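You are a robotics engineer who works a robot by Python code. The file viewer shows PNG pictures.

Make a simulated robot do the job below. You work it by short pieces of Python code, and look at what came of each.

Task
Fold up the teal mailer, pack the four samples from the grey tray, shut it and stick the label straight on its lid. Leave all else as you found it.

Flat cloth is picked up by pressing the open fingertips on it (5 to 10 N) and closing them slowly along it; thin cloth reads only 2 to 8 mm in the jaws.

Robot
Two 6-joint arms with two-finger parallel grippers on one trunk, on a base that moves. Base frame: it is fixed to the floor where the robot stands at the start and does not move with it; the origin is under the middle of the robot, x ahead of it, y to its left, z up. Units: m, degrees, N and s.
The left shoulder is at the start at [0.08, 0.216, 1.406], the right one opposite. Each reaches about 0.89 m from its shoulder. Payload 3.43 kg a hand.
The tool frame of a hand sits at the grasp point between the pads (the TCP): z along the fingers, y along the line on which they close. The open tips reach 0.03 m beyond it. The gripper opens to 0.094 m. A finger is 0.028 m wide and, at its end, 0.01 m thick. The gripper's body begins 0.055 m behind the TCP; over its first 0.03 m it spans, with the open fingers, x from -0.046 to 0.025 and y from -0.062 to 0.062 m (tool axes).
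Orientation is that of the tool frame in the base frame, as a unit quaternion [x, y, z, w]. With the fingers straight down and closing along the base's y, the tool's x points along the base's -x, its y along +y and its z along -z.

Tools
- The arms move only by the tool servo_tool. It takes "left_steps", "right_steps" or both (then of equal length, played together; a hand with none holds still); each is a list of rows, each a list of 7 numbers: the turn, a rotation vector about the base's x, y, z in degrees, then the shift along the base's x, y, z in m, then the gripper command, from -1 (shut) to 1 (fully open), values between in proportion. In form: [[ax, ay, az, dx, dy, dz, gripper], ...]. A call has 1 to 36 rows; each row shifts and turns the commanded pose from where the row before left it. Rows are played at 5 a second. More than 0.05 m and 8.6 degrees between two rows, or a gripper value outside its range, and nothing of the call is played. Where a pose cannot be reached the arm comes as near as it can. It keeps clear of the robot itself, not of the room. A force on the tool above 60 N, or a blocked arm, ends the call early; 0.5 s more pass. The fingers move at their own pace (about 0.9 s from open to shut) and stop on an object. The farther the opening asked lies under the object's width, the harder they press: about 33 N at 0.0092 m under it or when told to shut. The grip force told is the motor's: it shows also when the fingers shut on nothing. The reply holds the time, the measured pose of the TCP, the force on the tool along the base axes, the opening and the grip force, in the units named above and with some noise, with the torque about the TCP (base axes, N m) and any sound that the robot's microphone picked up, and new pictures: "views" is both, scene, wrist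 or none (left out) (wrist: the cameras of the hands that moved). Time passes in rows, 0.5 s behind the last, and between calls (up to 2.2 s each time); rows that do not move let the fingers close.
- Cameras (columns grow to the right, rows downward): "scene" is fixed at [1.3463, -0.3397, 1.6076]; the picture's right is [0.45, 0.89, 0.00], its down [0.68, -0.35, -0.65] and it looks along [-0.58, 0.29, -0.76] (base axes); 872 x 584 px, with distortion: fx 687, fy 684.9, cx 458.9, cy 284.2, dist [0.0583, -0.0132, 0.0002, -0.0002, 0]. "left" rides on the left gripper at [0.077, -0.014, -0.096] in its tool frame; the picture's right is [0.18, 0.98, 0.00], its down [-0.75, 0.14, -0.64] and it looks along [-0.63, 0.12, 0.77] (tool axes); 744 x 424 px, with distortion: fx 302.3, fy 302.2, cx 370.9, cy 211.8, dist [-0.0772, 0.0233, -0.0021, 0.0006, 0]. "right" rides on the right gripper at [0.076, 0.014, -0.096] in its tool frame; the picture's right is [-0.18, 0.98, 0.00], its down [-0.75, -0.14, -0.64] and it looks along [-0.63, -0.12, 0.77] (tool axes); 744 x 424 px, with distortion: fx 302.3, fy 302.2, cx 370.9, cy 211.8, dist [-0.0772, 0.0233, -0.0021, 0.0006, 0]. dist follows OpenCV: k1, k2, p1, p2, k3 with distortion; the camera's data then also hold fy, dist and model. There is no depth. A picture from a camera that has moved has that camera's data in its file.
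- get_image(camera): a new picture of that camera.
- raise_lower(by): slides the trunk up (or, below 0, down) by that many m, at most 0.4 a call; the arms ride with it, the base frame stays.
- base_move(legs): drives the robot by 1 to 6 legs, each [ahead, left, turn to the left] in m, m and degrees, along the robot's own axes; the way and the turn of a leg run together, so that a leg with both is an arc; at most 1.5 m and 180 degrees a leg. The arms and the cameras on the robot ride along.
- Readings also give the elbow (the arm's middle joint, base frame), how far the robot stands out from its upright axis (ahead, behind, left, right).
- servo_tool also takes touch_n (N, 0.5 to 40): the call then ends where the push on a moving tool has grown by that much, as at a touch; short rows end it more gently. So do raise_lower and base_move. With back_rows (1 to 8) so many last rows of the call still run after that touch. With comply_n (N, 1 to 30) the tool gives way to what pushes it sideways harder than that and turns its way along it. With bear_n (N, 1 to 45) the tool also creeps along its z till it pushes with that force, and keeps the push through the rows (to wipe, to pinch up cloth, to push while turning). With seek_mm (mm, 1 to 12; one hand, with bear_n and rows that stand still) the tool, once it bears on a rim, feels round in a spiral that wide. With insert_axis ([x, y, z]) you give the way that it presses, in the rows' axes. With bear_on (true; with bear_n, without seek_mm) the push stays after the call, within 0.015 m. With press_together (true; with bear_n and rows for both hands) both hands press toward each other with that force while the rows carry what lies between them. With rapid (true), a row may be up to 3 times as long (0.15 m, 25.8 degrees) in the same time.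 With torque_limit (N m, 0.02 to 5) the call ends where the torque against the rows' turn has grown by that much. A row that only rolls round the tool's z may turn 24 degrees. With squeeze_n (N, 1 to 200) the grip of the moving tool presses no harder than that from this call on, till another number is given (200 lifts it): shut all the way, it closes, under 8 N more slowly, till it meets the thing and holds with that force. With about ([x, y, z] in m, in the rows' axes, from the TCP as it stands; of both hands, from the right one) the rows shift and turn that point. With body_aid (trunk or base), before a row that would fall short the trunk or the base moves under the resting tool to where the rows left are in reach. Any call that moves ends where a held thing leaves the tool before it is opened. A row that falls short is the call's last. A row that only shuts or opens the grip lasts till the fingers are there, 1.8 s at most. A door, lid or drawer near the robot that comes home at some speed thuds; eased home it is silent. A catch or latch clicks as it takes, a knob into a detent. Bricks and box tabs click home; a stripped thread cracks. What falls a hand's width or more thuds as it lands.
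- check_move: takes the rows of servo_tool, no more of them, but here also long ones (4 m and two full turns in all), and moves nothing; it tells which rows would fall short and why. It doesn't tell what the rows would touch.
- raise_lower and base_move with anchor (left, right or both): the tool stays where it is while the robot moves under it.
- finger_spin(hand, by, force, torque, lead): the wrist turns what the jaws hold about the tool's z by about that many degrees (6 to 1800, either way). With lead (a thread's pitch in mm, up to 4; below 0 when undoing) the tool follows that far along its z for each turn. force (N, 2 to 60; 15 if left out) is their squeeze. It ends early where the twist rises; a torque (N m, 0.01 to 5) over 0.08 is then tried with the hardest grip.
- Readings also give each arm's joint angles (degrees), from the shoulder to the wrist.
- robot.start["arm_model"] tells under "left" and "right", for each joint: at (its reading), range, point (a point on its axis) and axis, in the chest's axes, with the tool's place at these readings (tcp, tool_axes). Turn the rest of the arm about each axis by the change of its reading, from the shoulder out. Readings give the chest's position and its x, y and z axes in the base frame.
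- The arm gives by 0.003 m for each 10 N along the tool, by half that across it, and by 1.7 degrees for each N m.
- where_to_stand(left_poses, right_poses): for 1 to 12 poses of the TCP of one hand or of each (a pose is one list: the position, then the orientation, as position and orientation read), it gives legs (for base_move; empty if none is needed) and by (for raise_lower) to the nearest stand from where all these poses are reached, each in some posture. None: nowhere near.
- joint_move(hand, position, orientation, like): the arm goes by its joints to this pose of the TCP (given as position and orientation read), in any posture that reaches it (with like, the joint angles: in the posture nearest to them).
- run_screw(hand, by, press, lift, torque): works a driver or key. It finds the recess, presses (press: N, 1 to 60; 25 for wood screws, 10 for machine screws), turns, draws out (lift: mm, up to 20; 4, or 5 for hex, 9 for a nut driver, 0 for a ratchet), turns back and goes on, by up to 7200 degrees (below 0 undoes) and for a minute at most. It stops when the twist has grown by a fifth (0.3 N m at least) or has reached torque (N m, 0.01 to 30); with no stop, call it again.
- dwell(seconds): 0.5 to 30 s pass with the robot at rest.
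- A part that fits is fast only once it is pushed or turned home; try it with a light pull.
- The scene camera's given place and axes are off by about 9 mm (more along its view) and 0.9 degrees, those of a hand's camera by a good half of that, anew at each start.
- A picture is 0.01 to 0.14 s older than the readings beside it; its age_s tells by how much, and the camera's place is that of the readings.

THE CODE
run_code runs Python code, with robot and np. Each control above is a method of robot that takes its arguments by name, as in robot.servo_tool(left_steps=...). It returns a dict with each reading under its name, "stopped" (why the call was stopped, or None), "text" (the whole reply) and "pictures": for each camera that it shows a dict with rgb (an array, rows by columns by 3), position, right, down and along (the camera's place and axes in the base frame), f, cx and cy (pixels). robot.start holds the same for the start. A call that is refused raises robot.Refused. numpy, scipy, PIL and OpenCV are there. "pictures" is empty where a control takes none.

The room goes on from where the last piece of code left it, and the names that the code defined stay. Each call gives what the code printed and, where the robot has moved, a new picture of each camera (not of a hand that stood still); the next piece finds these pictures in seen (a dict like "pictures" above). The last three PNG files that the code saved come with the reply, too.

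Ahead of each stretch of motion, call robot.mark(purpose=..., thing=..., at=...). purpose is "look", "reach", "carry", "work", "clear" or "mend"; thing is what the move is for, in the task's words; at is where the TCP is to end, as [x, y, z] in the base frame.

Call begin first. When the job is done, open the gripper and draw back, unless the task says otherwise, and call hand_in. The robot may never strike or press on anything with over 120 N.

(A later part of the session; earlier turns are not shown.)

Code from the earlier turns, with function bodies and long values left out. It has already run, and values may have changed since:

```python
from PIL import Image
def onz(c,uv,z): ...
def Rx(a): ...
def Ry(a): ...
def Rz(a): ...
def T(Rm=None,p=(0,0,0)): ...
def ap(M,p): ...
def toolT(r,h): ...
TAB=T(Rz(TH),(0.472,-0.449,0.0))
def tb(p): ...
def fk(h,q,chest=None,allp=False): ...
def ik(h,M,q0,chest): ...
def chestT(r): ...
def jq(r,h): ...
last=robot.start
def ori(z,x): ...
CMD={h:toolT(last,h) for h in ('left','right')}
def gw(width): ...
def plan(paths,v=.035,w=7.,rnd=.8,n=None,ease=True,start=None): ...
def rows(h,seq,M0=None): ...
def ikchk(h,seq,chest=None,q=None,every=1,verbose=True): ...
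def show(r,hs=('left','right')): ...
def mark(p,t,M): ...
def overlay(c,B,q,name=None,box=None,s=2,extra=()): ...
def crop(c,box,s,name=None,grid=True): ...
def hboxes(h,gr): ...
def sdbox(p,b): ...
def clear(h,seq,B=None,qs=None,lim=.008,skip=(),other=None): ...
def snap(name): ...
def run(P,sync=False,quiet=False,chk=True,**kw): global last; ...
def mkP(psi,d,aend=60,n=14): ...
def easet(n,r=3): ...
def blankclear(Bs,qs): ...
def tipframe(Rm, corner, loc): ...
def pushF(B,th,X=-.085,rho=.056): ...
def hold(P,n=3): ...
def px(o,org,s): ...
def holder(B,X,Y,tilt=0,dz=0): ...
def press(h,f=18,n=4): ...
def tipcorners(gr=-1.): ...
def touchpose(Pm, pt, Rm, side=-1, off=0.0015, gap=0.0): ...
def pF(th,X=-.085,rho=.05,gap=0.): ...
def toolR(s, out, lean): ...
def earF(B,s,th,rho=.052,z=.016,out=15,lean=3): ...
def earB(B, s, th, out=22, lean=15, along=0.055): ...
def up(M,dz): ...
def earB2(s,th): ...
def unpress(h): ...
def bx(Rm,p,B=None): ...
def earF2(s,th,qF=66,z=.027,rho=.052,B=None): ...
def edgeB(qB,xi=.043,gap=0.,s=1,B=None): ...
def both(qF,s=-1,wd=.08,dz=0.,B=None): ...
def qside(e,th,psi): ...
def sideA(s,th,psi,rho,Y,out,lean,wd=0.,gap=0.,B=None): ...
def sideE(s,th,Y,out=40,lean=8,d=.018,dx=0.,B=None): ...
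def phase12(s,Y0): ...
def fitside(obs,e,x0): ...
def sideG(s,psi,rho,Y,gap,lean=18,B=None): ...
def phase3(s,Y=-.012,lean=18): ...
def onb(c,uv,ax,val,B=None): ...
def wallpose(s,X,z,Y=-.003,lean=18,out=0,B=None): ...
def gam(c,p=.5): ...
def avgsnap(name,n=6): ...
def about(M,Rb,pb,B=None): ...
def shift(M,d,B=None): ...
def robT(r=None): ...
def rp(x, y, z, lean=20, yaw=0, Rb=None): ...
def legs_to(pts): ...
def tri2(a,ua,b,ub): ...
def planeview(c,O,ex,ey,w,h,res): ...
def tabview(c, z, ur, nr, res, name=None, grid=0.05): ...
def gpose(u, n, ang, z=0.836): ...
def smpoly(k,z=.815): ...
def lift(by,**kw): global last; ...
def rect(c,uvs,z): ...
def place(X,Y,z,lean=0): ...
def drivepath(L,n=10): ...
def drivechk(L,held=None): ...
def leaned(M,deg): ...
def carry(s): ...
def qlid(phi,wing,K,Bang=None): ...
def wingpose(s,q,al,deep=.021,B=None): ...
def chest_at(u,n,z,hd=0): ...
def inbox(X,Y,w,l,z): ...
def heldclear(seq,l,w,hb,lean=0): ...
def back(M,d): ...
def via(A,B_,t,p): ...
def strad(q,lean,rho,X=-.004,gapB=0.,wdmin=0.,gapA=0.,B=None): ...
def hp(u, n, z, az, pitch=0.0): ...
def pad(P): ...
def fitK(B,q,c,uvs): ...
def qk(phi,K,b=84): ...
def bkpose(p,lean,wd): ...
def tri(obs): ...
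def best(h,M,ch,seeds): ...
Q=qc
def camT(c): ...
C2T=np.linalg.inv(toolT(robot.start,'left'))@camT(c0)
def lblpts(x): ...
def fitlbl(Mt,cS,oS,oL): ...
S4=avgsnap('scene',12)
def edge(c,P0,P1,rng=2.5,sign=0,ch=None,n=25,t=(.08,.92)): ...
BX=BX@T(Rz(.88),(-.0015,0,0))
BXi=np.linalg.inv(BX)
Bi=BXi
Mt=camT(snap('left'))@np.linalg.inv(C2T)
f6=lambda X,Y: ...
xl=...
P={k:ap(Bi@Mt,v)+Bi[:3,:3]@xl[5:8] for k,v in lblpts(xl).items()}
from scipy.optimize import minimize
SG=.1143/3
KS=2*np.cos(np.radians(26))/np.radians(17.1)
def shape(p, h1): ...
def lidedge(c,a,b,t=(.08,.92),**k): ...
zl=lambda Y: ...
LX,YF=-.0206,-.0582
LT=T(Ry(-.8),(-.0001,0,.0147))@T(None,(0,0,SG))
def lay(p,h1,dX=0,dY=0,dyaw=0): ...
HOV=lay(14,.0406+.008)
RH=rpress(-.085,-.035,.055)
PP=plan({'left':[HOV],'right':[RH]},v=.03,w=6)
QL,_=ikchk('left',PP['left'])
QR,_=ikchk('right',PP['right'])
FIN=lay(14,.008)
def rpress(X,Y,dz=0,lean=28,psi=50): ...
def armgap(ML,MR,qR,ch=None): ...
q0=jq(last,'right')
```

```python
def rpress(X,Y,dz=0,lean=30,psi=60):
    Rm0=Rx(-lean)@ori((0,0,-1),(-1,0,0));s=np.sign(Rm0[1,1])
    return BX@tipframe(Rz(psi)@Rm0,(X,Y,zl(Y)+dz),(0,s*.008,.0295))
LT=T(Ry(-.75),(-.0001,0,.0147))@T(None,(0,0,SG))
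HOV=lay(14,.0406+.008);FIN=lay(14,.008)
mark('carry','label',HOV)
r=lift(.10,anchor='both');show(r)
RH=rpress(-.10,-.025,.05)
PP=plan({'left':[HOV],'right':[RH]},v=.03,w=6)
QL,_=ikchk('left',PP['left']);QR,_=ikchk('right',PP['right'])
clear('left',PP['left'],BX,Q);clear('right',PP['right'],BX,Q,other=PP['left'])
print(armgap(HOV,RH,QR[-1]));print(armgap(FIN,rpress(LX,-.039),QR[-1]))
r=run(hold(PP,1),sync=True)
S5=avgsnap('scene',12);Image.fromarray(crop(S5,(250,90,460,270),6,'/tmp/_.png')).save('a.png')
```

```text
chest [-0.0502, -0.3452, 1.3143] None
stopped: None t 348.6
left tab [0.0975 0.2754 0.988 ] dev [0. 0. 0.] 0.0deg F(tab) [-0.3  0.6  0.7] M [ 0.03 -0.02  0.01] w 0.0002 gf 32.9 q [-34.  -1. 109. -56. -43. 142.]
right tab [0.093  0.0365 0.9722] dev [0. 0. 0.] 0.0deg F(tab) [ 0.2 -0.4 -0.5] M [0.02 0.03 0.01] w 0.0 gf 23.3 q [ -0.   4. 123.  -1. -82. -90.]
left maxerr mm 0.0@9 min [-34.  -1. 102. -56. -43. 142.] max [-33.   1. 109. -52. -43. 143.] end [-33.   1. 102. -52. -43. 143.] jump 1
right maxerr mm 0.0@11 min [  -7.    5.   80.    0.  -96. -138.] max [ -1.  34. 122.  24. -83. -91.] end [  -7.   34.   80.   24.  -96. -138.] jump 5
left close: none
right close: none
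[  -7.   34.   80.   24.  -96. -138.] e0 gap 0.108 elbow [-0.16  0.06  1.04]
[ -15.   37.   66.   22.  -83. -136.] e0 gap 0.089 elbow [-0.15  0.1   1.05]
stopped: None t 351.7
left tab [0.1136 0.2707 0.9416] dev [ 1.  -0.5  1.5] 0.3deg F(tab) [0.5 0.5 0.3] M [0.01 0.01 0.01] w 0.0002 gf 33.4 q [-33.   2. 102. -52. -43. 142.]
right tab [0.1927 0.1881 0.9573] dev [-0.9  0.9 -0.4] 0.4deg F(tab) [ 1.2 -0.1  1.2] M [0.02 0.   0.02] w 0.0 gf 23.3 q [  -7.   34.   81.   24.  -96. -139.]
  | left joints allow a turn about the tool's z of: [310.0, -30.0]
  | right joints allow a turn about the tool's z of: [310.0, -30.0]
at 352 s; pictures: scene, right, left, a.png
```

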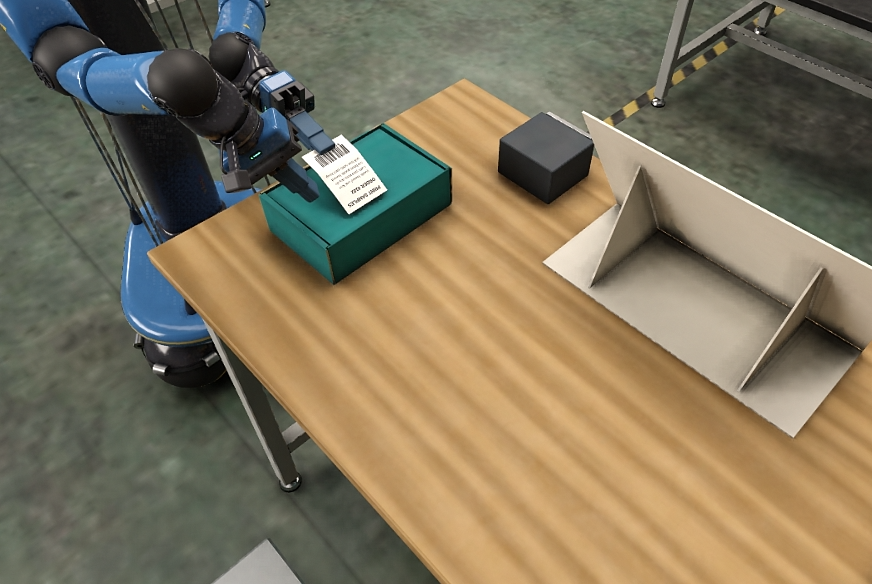

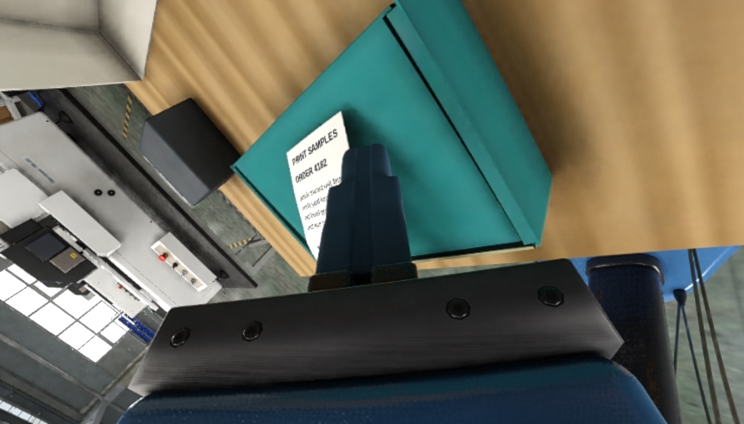

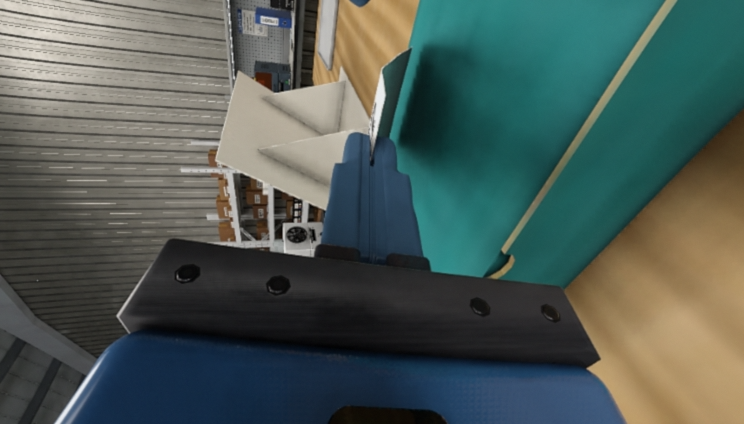

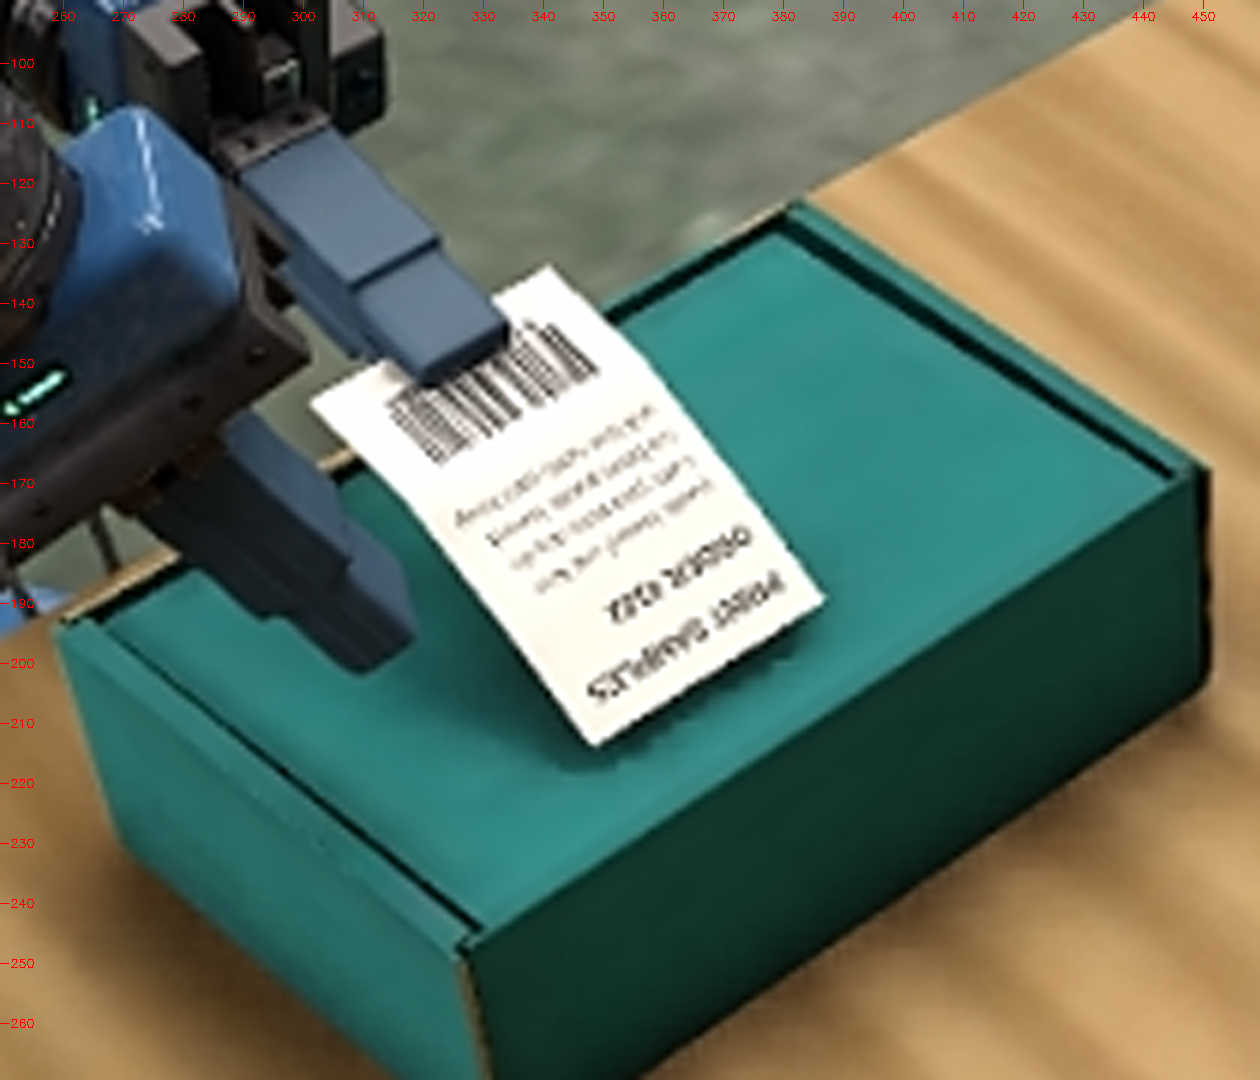

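```python
cL=avgsnap('left',5);cR=avgsnap('right',5);Mt=camT(cL)@np.linalg.inv(C2T)
f6=lambda X,Y:(250+X/6-.5,90+Y/6-.5)
x=np.array([-.0001,.0147,-.75,16.3,3.9])
xl=fitlbl(Mt,S5,{'D':f6(307,401),'C':f6(549,264),'J1+':f6(404,497),'J1-':f6(645,354),'A':f6(594,749),'B':f6(828,600)},{'D':(384.3,93.7),'J1+':(381.7,67.8),'A':(411.8,47.)})
P={k:ap(BXi@Mt,v)+BXi[:3,:3]@xl[5:8] for k,v in lblpts(xl).items()};print({k:v.round(4) for k,v in P.items()})
print('scene')
for a,b in (('A','B'),('J2+','A'),('J2-','B'),('D','J1+'),('C','J1-')): lidedge(S5,P[a],P[b],rng=2)
lidedge(S5,(-.11,-.083,.077),(.11,-.083,.077));lidedge(S5,(.1155,-.08,.077),(.1155,.075,.074),rng=1.6)
print('right')
lidedge(cR,P['A'],P['B'],rng=6);lidedge(cR,P['J1-'],P['B'],rng=6);lidedge(cR,(-.11,-.083,.077),(.11,-.083,.077),rng=6,ch=(1,-1,0))
print('left');lidedge(cL,(-.07,-.083,.077),(.0,-.083,.077),rng=6,ch=(1,-1,0))
poly=ap(BX,[P[k] for k in ('D','J1+','J2+','A','B','J2-','J1-','C')])
lid=ap(BX,[(-.1155,-.084,.077),(.1155,-.084,.077),(.1155,.079,.074),(-.1155,.079,.074)])
overlay(cR,None,Q,'b.png',(220,0,570,290),4,[poly,lid]);overlay(cL,None,Q,'c.png',(340,0,700,290),4,[poly,lid])
print((BXi@Mt).round(4));print((BXi@HOV).round(4))
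```

```text
[-0.0002  0.0149 -0.9967 18.4775  0.0001 -0.0002 -0.0004  0.0004] res [ 0.4  0.2 -0.7 -0.3  0.1 -0.  -0.2 -0.  -0.1 -0.1  0.2  0.3  0.2  0.5  0.  -0.3 -0.1 -0.4 -0.1 -0.1  0.1]
{'D': array([-0.0619,  0.0417,  0.1363]), 'C': array([0.0151, 0.0418, 0.1364]), 'J1+': array([-0.0618,  0.0047,  0.1272]), 'J1-': array([0.0152, 0.0048, 0.1273]), 'J2+': array([-0.0617, -0.0275,  0.1069]), 'J2-': array([ 0.0153, -0.0274,  0.107 ]), 'A': array([-0.0617, -0.0597,  0.0865]), 'B': array([ 0.0153, -0.0596,  0.0866])}
scene
Y mid: -0.0598 turn -0.32 deg rms 0.12
X mid: -0.0618 turn -1.26 deg rms 0.05
X mid: 0.0146 turn -1.17 deg rms 0.09
X mid: -0.0620 turn -0.13 deg rms 0.07
X mid: 0.0146 turn 0.52 deg rms 0.13
Y mid: -0.0833 turn 0.01 deg rms 0.08
X mid: 0.1158 turn 0.45 deg rms 0.11
right
Y mid: -0.0573 turn -0.45 deg rms 0.08
X mid: 0.0111 turn 1.33 deg rms 0.47
Y mid: -0.0819 turn -0.19 deg rms 0.13
left
Y mid: -0.0835 turn 3.78 deg rms 2.16
[[-0.9999  0.0009 -0.016  -0.023 ]
 [ 0.0157  0.2392 -0.9709  0.0559]
 [ 0.0029 -0.971  -0.2391  0.1395]
 [ 0.      0.      0.      1.    ]]
[[-0.9999  0.     -0.0131 -0.0205]
 [ 0.0127  0.2419 -0.9702  0.0575]
 [ 0.0032 -0.9703 -0.2419  0.1379]
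 [ 0.      0.      0.      1.    ]]
at 352 s; pictures: b.png, c.png
```

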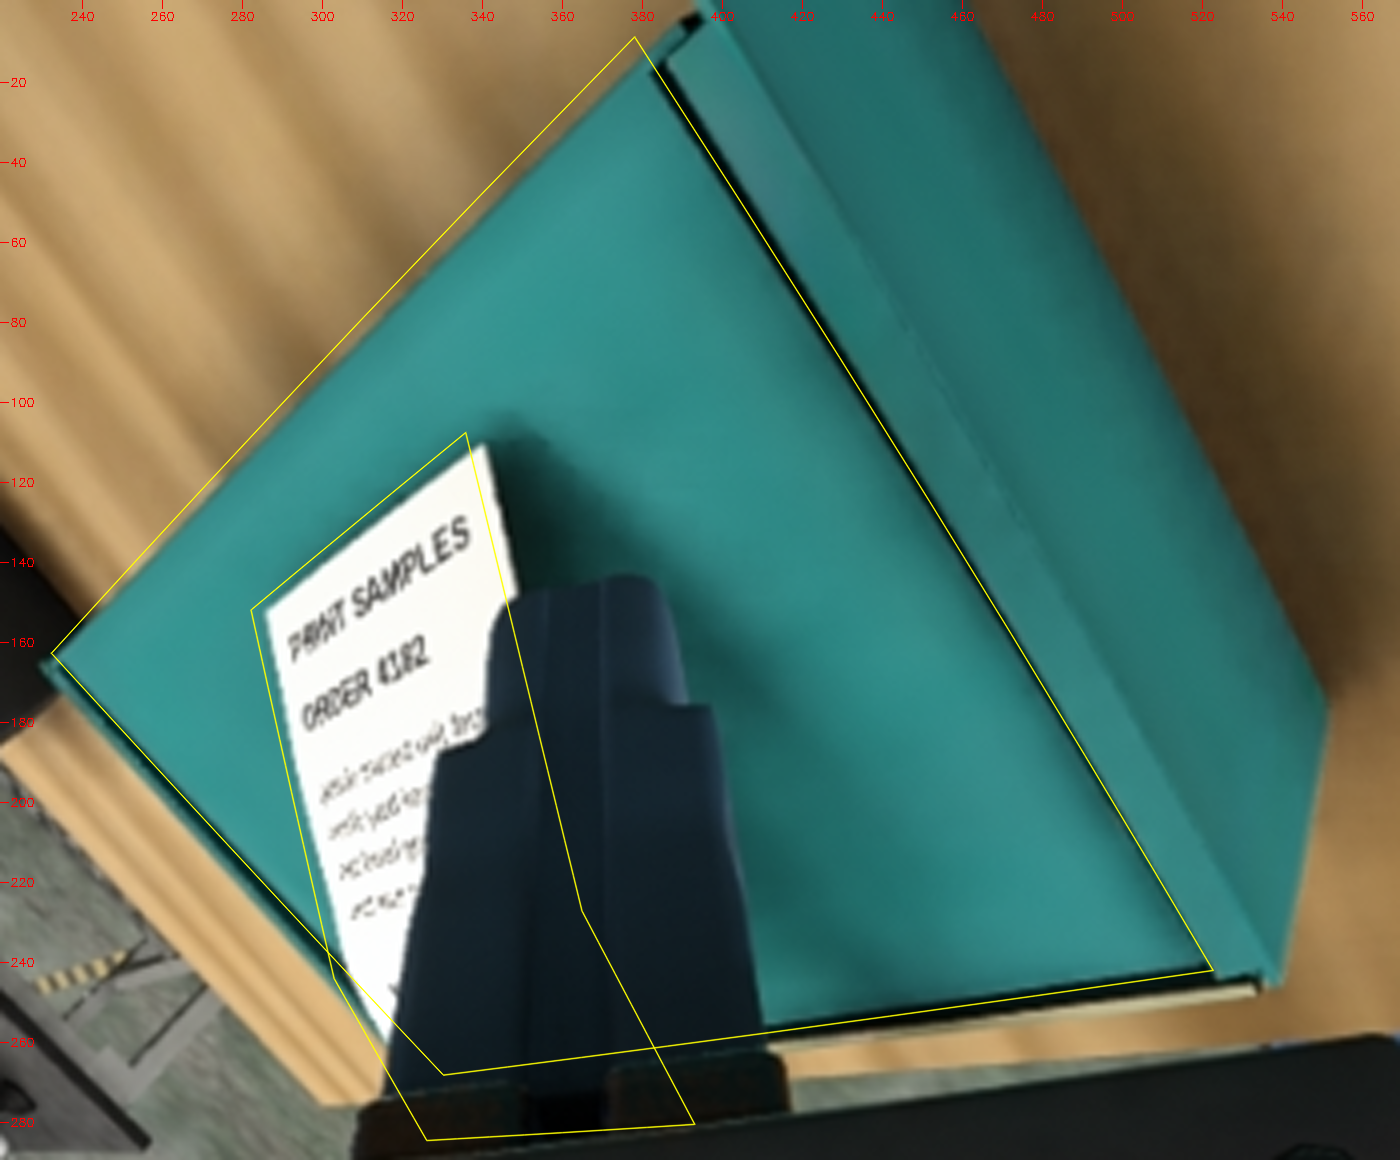

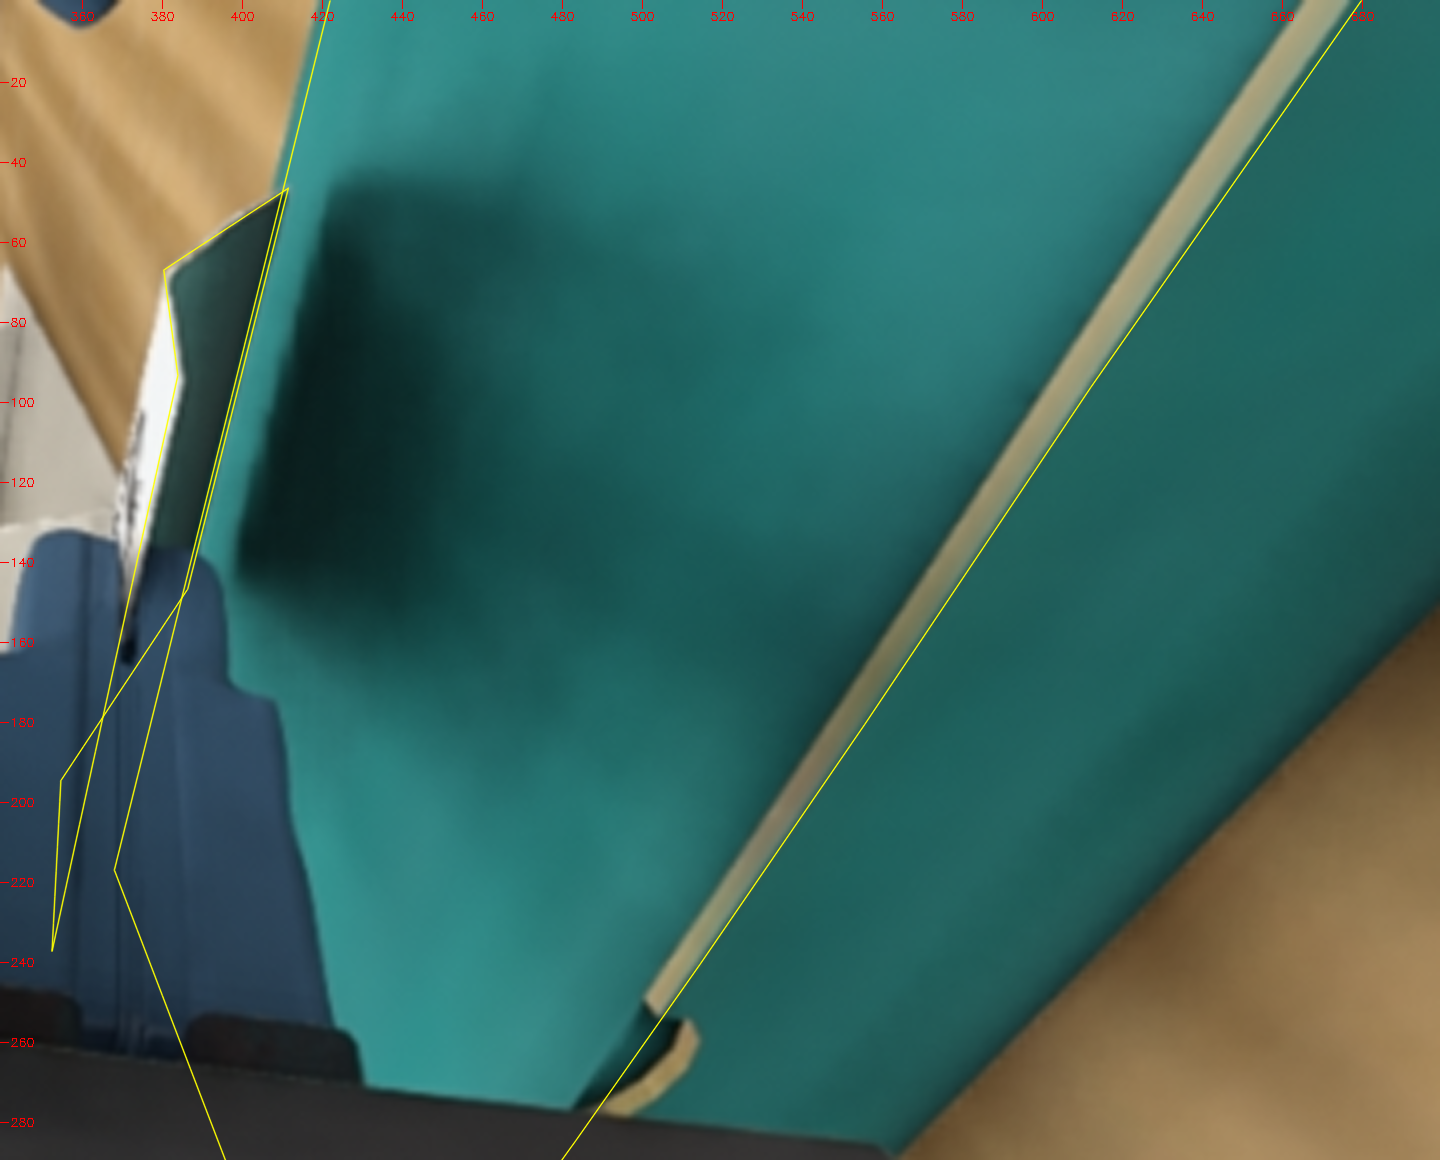

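```python
CMD['left']=Mt
hs=[.0425,.036,.029,.022,.015,.0095]
W=[lay(14,h,dyaw=.15) for h in hs];FIN=W[-1]
PP=plan({'left':W,'right':[rpress(-.05,-.036,.04),rpress(LX,-.040,.014)]},n=11,rnd=.5)
ikchk('left',PP['left']);ikchk('right',PP['right']);clear('right',PP['right'],BX,Q,other=PP['left'])
mark('carry','label',FIN)
r=run(hold(PP,1))
S6=avgsnap('scene',10);Image.fromarray(crop(S6,(250,110,460,270),6,'/tmp/_.png')).save('a.png')
cL=avgsnap('left',4);cR=avgsnap('right',4);Mt=camT(cL)@np.linalg.inv(C2T);print((BXi@Mt).round(4));print((BXi@FIN).round(4))
tgt=ap(BX,[(LX+a*.0385,Y,zl(Y)+.0005) for a,Y in ((-1,YF),(1,YF),(1,YF+.1143),(-1,YF+.1143))])
overlay(cR,None,Q,'b.png',(200,0,550,290),4,[tgt]);Image.fromarray(crop(dict(cL,rgb=gam(cL,.7)),(320,0,480,260),5,'/tmp/_.png')).save('c.png')
lidedge(S6,(LX-.0385,YF,zl(YF)+.0005),(LX+.0385,YF,zl(YF)+.0005),rng=3);lidedge(cR,(LX-.0385,YF,zl(YF)+.0005),(LX+.0385,YF,zl(YF)+.0005),rng=8);
```

```text
left maxerr mm 0.0@6 min [-34.  -0.  97. -60. -43. 143.] max [-33.   2. 102. -52. -40. 152.] end [-34.  -0.  97. -60. -40. 152.] jump 1
right maxerr mm 0.0@7 min [ -15.   34.   68.   22.  -95. -138.] max [  -7.   38.   81.   24.  -85. -135.] end [ -15.   38.   68.   22.  -85. -135.] jump 2
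right close: none
stopped: None t 354.3
left tab [0.1016 0.2717 0.9002] dev [-0.   1.2 -0.8] 0.4deg F(tab) [ 0.5  0.4 -0.3] M [0.02 0.02 0.02] w 0.0002 gf 33.6 q [-34.  -0.  97. -59. -40. 152.]
right tab [0.208  0.2666 0.9233] dev [ 1.7 -0.5  1.3] 0.3deg F(tab) [ 0.4  0.4 -0.4] M [ 0.02  0.   -0.02] w 0.0 gf 23.2 q [ -14.   38.   68.   21.  -85. -135.]
  | left joints allow a turn about the tool's z of: [320.0, -20.0]
  | right joints allow a turn about the tool's z of: [300.0, -30.0]
[[-1.     -0.0076 -0.0063 -0.021 ]
 [ 0.0042  0.2454 -0.9694  0.07  ]
 [ 0.0089 -0.9694 -0.2453  0.0991]
 [ 0.      0.      0.      1.    ]]
[[-0.9999 -0.0006 -0.0105 -0.0208]
 [ 0.0101  0.2419 -0.9702  0.0685]
 [ 0.0032 -0.9703 -0.2419  0.0988]
 [ 0.      0.      0.      1.    ]]
Y mid: -0.0563 turn 0.20 deg rms 0.10
Y mid: -0.0547 turn 2.18 deg rms 1.13
at 354 s; pictures: scene, right, left, a.png, b.png, c.png
```

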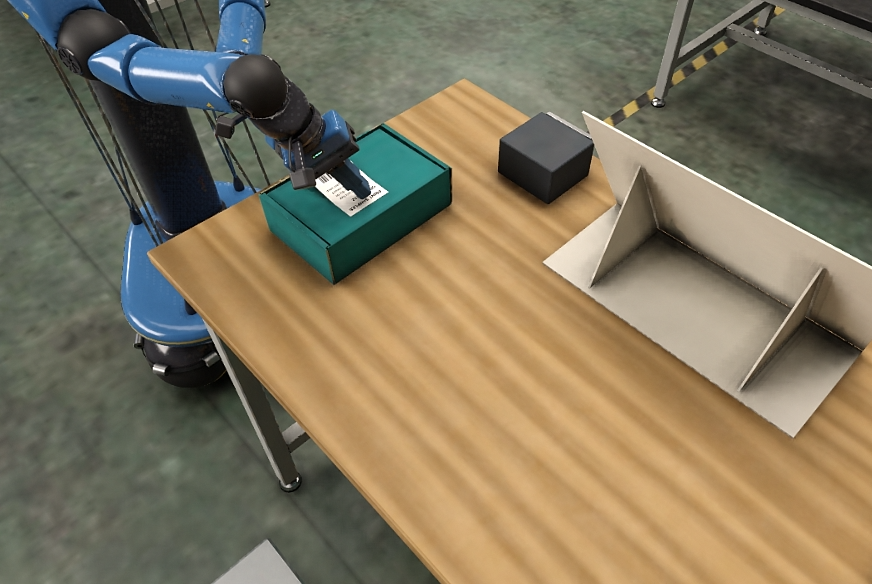

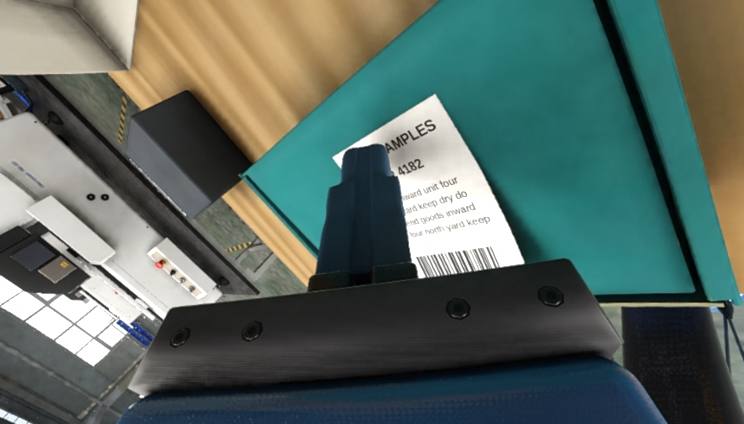

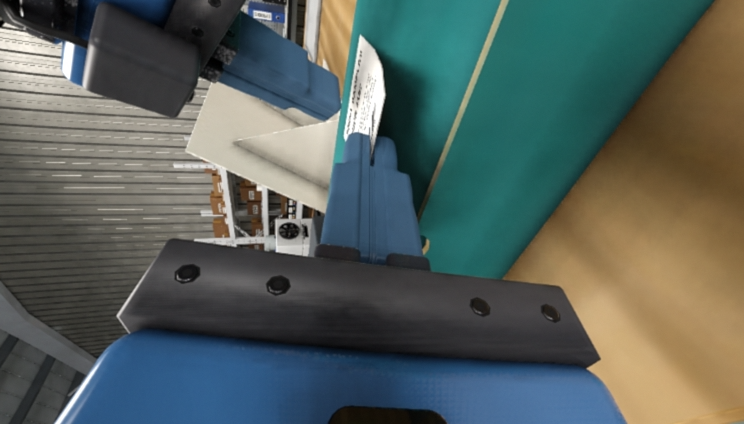

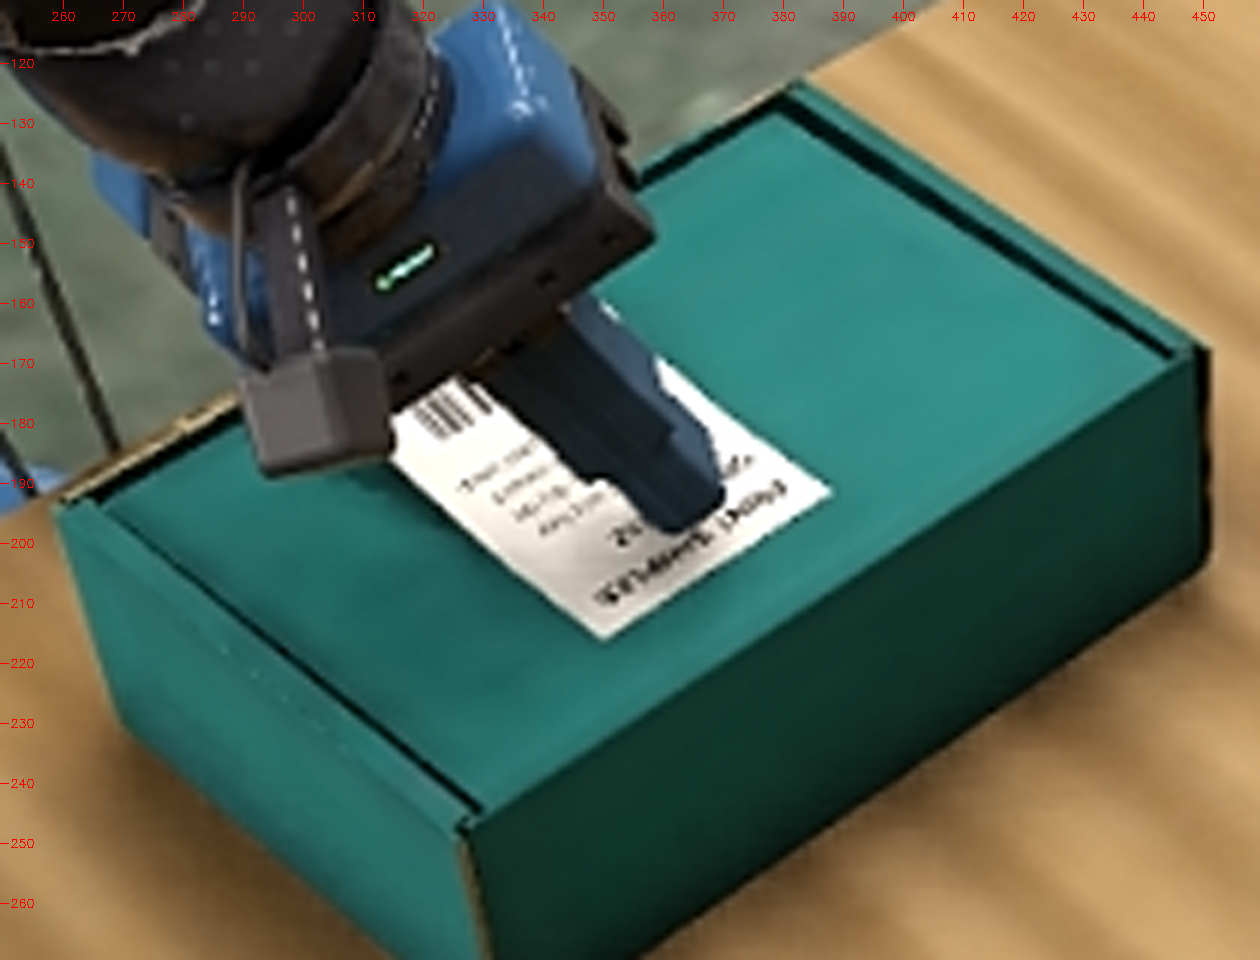

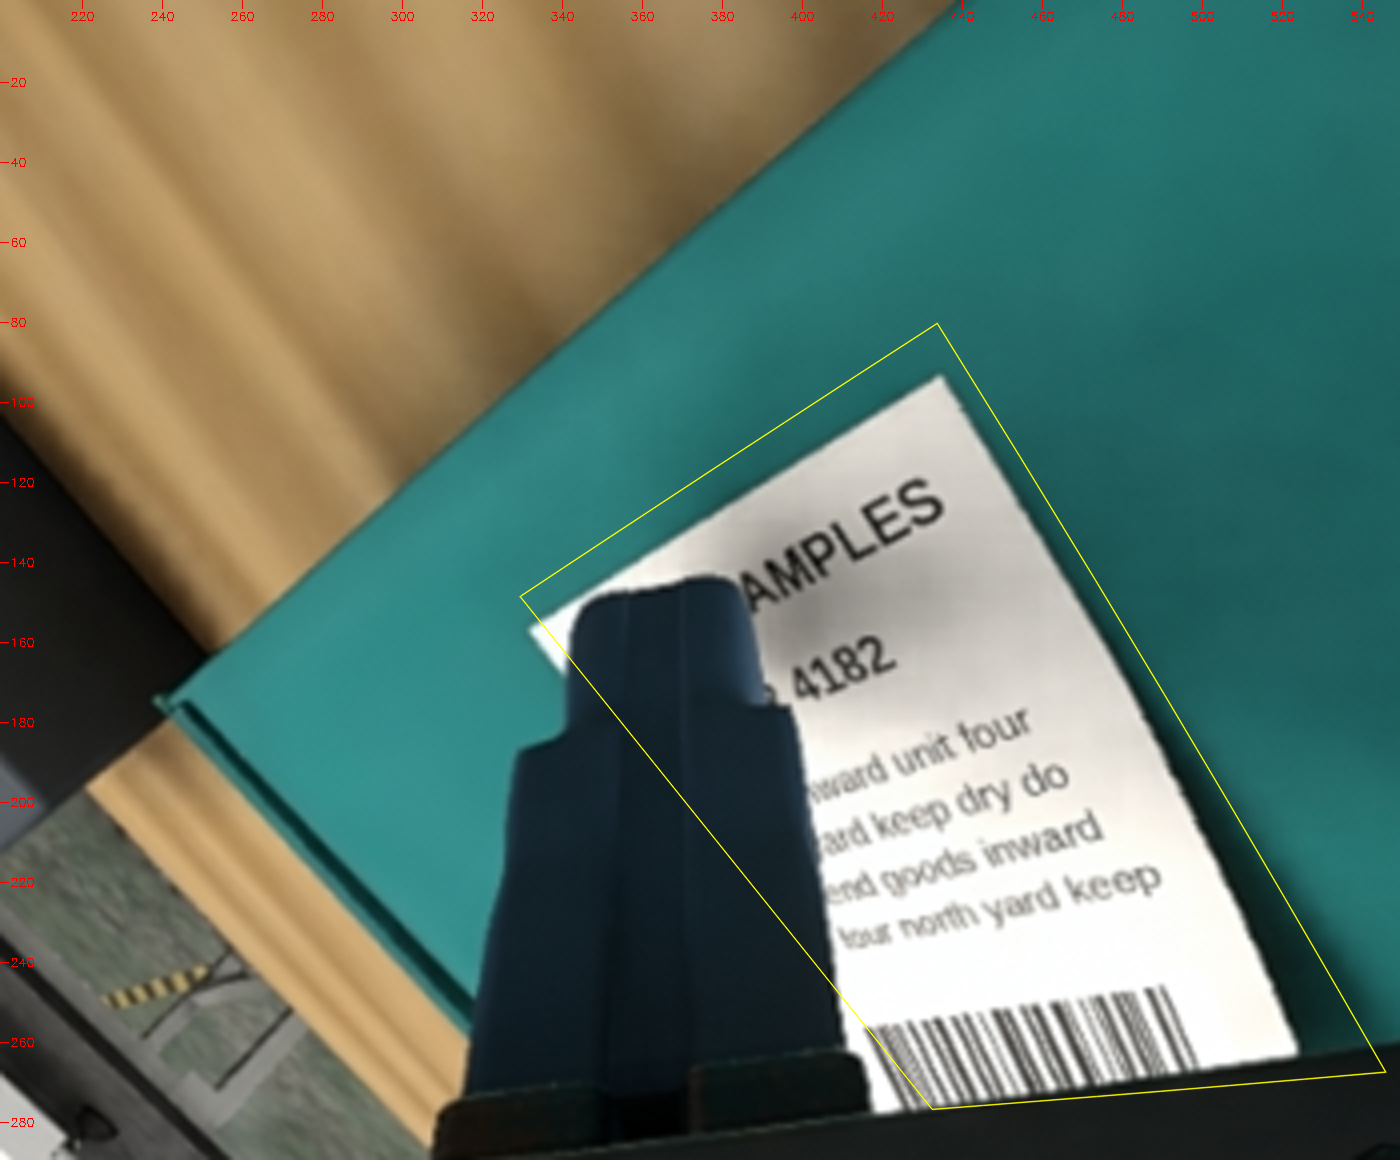

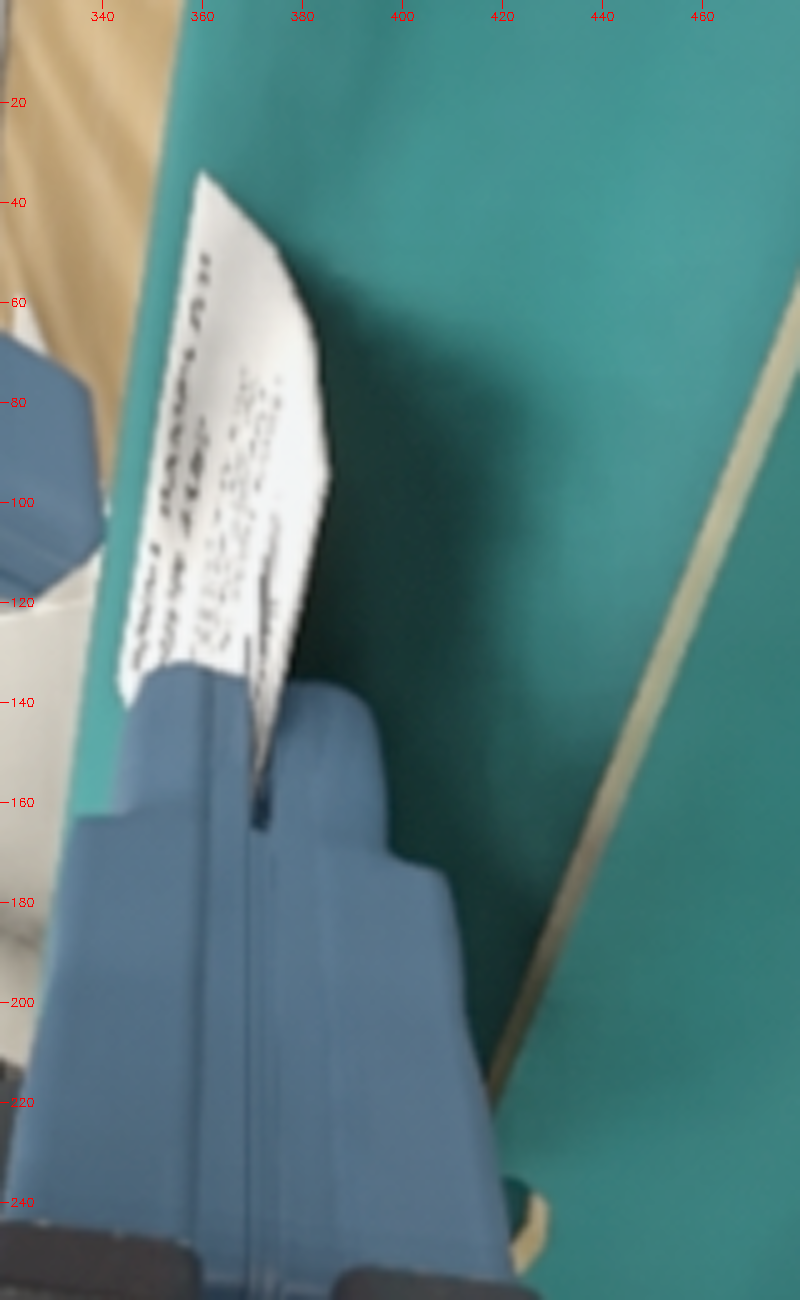

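```python
Mp=rpress(LX,-.038,-.006)
mark('work','label',rpress(LX,-.038,0))
r=run(plan({'right':[Mp]},v=.004,ease=False),touch_n=4,sync=True)
def rtip():
    M=BXi@toolT(last,'right');return min((ap(M,(0,s*.008,.0295)) for s in (1,-1)),key=lambda p:p[2]).round(4)
print(rtip())
cL=avgsnap('left',4);Image.fromarray(crop(dict(cL,rgb=gam(cL,.7)),(320,0,480,260),5,'/tmp/_.png')).save('c.png')
```

```text
stopped: stopped in row 5 (right hand): the force on the tool changed by as much as was asked; the commanded pose now lies on the row's line, as far along as the tool got t 355.9
left tab [0.1019 0.2715 0.9003] dev [ 0.4  1.  -0.7] 0.4deg F(tab) [1.2 0.1 0. ] M [ 0.02 -0.01  0.  ] w 0.0002 gf 33.3 q [-34.  -0.  97. -59. -40. 152.]
right tab [0.2058 0.2649 0.9116] dev [ 1.4 -2.   9.7] 0.3deg F(tab) [-0.6 -1.   0. ] M [ 0.    0.01 -0.04] w 0.0 gf 23.2 q [ -14.   37.   67.   22.  -83. -136.]
  | right joints allow a turn about the tool's z of: [300.0, -30.0]
  | stopped in row 5 (right hand): the force on the tool changed by as much as was asked; the commanded pose now lies on the row's line, as far along as the tool got
[-0.0228 -0.0393  0.0798]
at 356 s; pictures: scene, right, c.png
```

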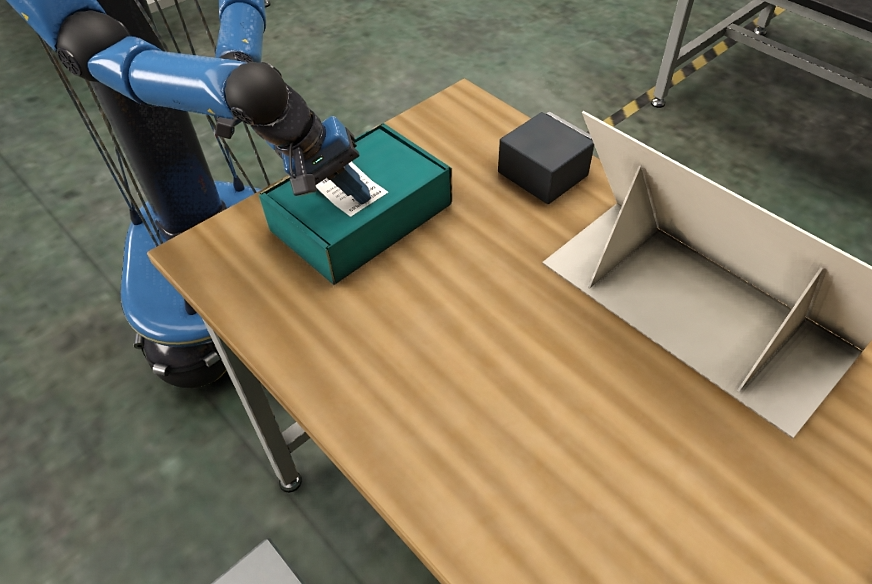

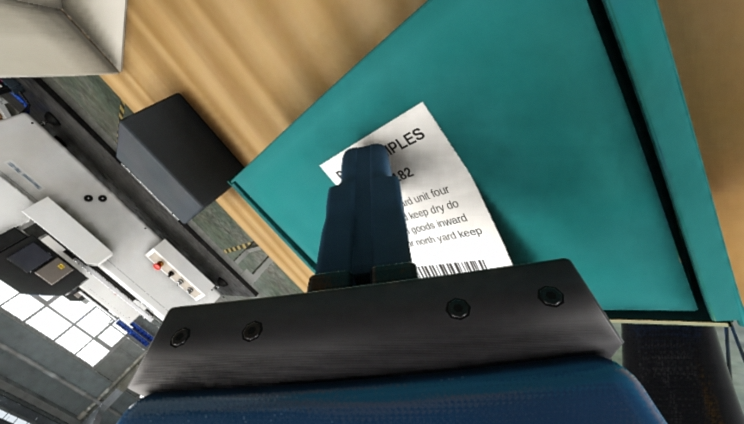

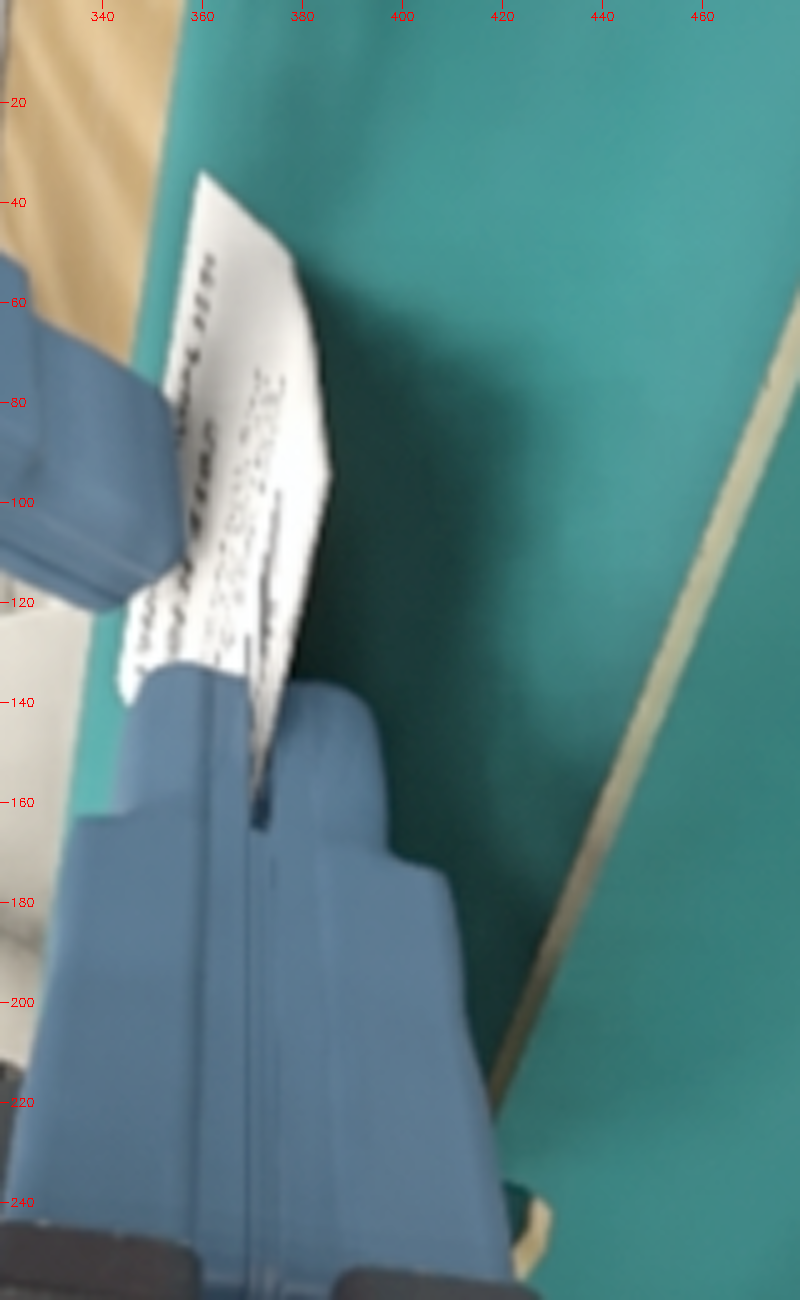

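```python
mark('work','label',CMD['right'])
r=press('right',8,4);print(rtip())
M0=CMD['left']
M1=up(M0,.0015);M2=back(M1,.035)
LEND=hp(.0,.43,.96,0,24)
seq=[(M0,gw(.007)),(M1,gw(.007)),(M1,gw(.007))]
seq+=plan({'left':[(back(M1,.045),gw(.007)),(LEND,gw(.06))]},v=.025,w=6,start={'left':seq[-1]})['left']
ikchk('left',seq);clear('left',seq,BX,Q,other=(toolT(last,'right'),-1))
print([ap(BXi@M,(0,0,.03)).round(3) for M,_ in seq[:10]])
print(robot.check_move(left_steps=rows('left',seq))['text'])
```

```text
stopped: None t 356.8
left tab [0.1004 0.2719 0.9004] dev [-1.2  1.3 -0.6] 0.4deg F(tab) [ 3.4  0.8 -1.9] M [ 0.13 -0.01  0.08] w 0.0002 gf 32.3 q [-34.  -0.  97. -60. -41. 152.]
right tab [0.2068 0.2661 0.9111] dev [ 1.1  1.1 -0.5] 0.4deg F(tab) [-2.9 -3.2  5.7] M [-0.1   0.05  0.01] w 0.0 gf 23.5 q [ -14.   38.   66.   22.  -83. -136.]
  | left_mean force: [1.92, 1.53, -0.49]
  | right_mean force: [-1.25, -3.21, 4.14]
  | right joints allow a turn about the tool's z of: [300.0, -30.0]
[-0.0216 -0.0403  0.0793]
left maxerr mm 0.0@5 min [-37. -22.  97. -59. -46. 103.] max [-10.  -0. 133. -13. -40. 152.] end [-10. -22. 133. -13. -46. 103.] jump 7
left close: tip+/L 2@0, fin+/L 3@0, fin+/F 6@0, fin+/K 7@0
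[array([-0.021,  0.039,  0.092]), array([-0.021,  0.039,  0.093]), array([-0.021,  0.039,  0.093]), array([-0.021,  0.045,  0.094]), array([-0.02 ,  0.057,  0.098]), array([-0.015,  0.074,  0.103]), array([-0.002,  0.088,  0.108]), array([0.018, 0.096, 0.114]), array([0.039, 0.103, 0.119]), array([0.061, 0.111, 0.125])]
every row is in reach
at 357 s; pictures: scene
```

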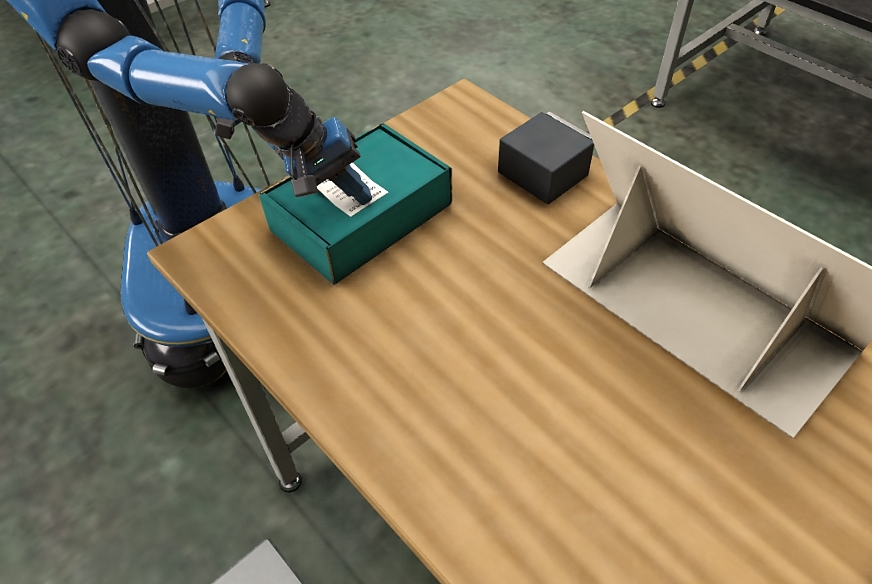

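```python
MR=T(None,TAB[:3,:3]@np.array([-.0006,-.0009,-.0003]))@CMD['right']
mark('clear','label',LEND)
r=run({'left':seq,'right':[(MR,-1)]*len(seq)},sync=True);print(rtip())
S7=avgsnap('scene',8);Image.fromarray(crop(S7,(250,110,460,290),6,'/tmp/_.png')).save('a.png')
```

```text
stopped: None t 361.2
left tab [-0.0004  0.4316  0.9582] dev [-0.4  1.6 -1.8] 0.4deg F(tab) [ 0.8 -0.2 -0.6] M [0.02 0.   0.  ] w 0.0597 gf 0.0 q [-10. -22. 133. -13. -46. 103.]
right tab [0.2069 0.2662 0.911 ] dev [0.6 1.  0.2] 0.4deg F(tab) [ 0.5 -1.6  6.4] M [-0.03 -0.04  0.01] w 0.0 gf 23.1 q [ -14.   38.   66.   22.  -82. -136.]
  | left joints allow a turn about the tool's z of: [270.0, -70.0]
  | right joints allow a turn about the tool's z of: [300.0, -30.0]
[-0.0215 -0.0406  0.0793]
at 361 s; pictures: scene, left, a.png
```

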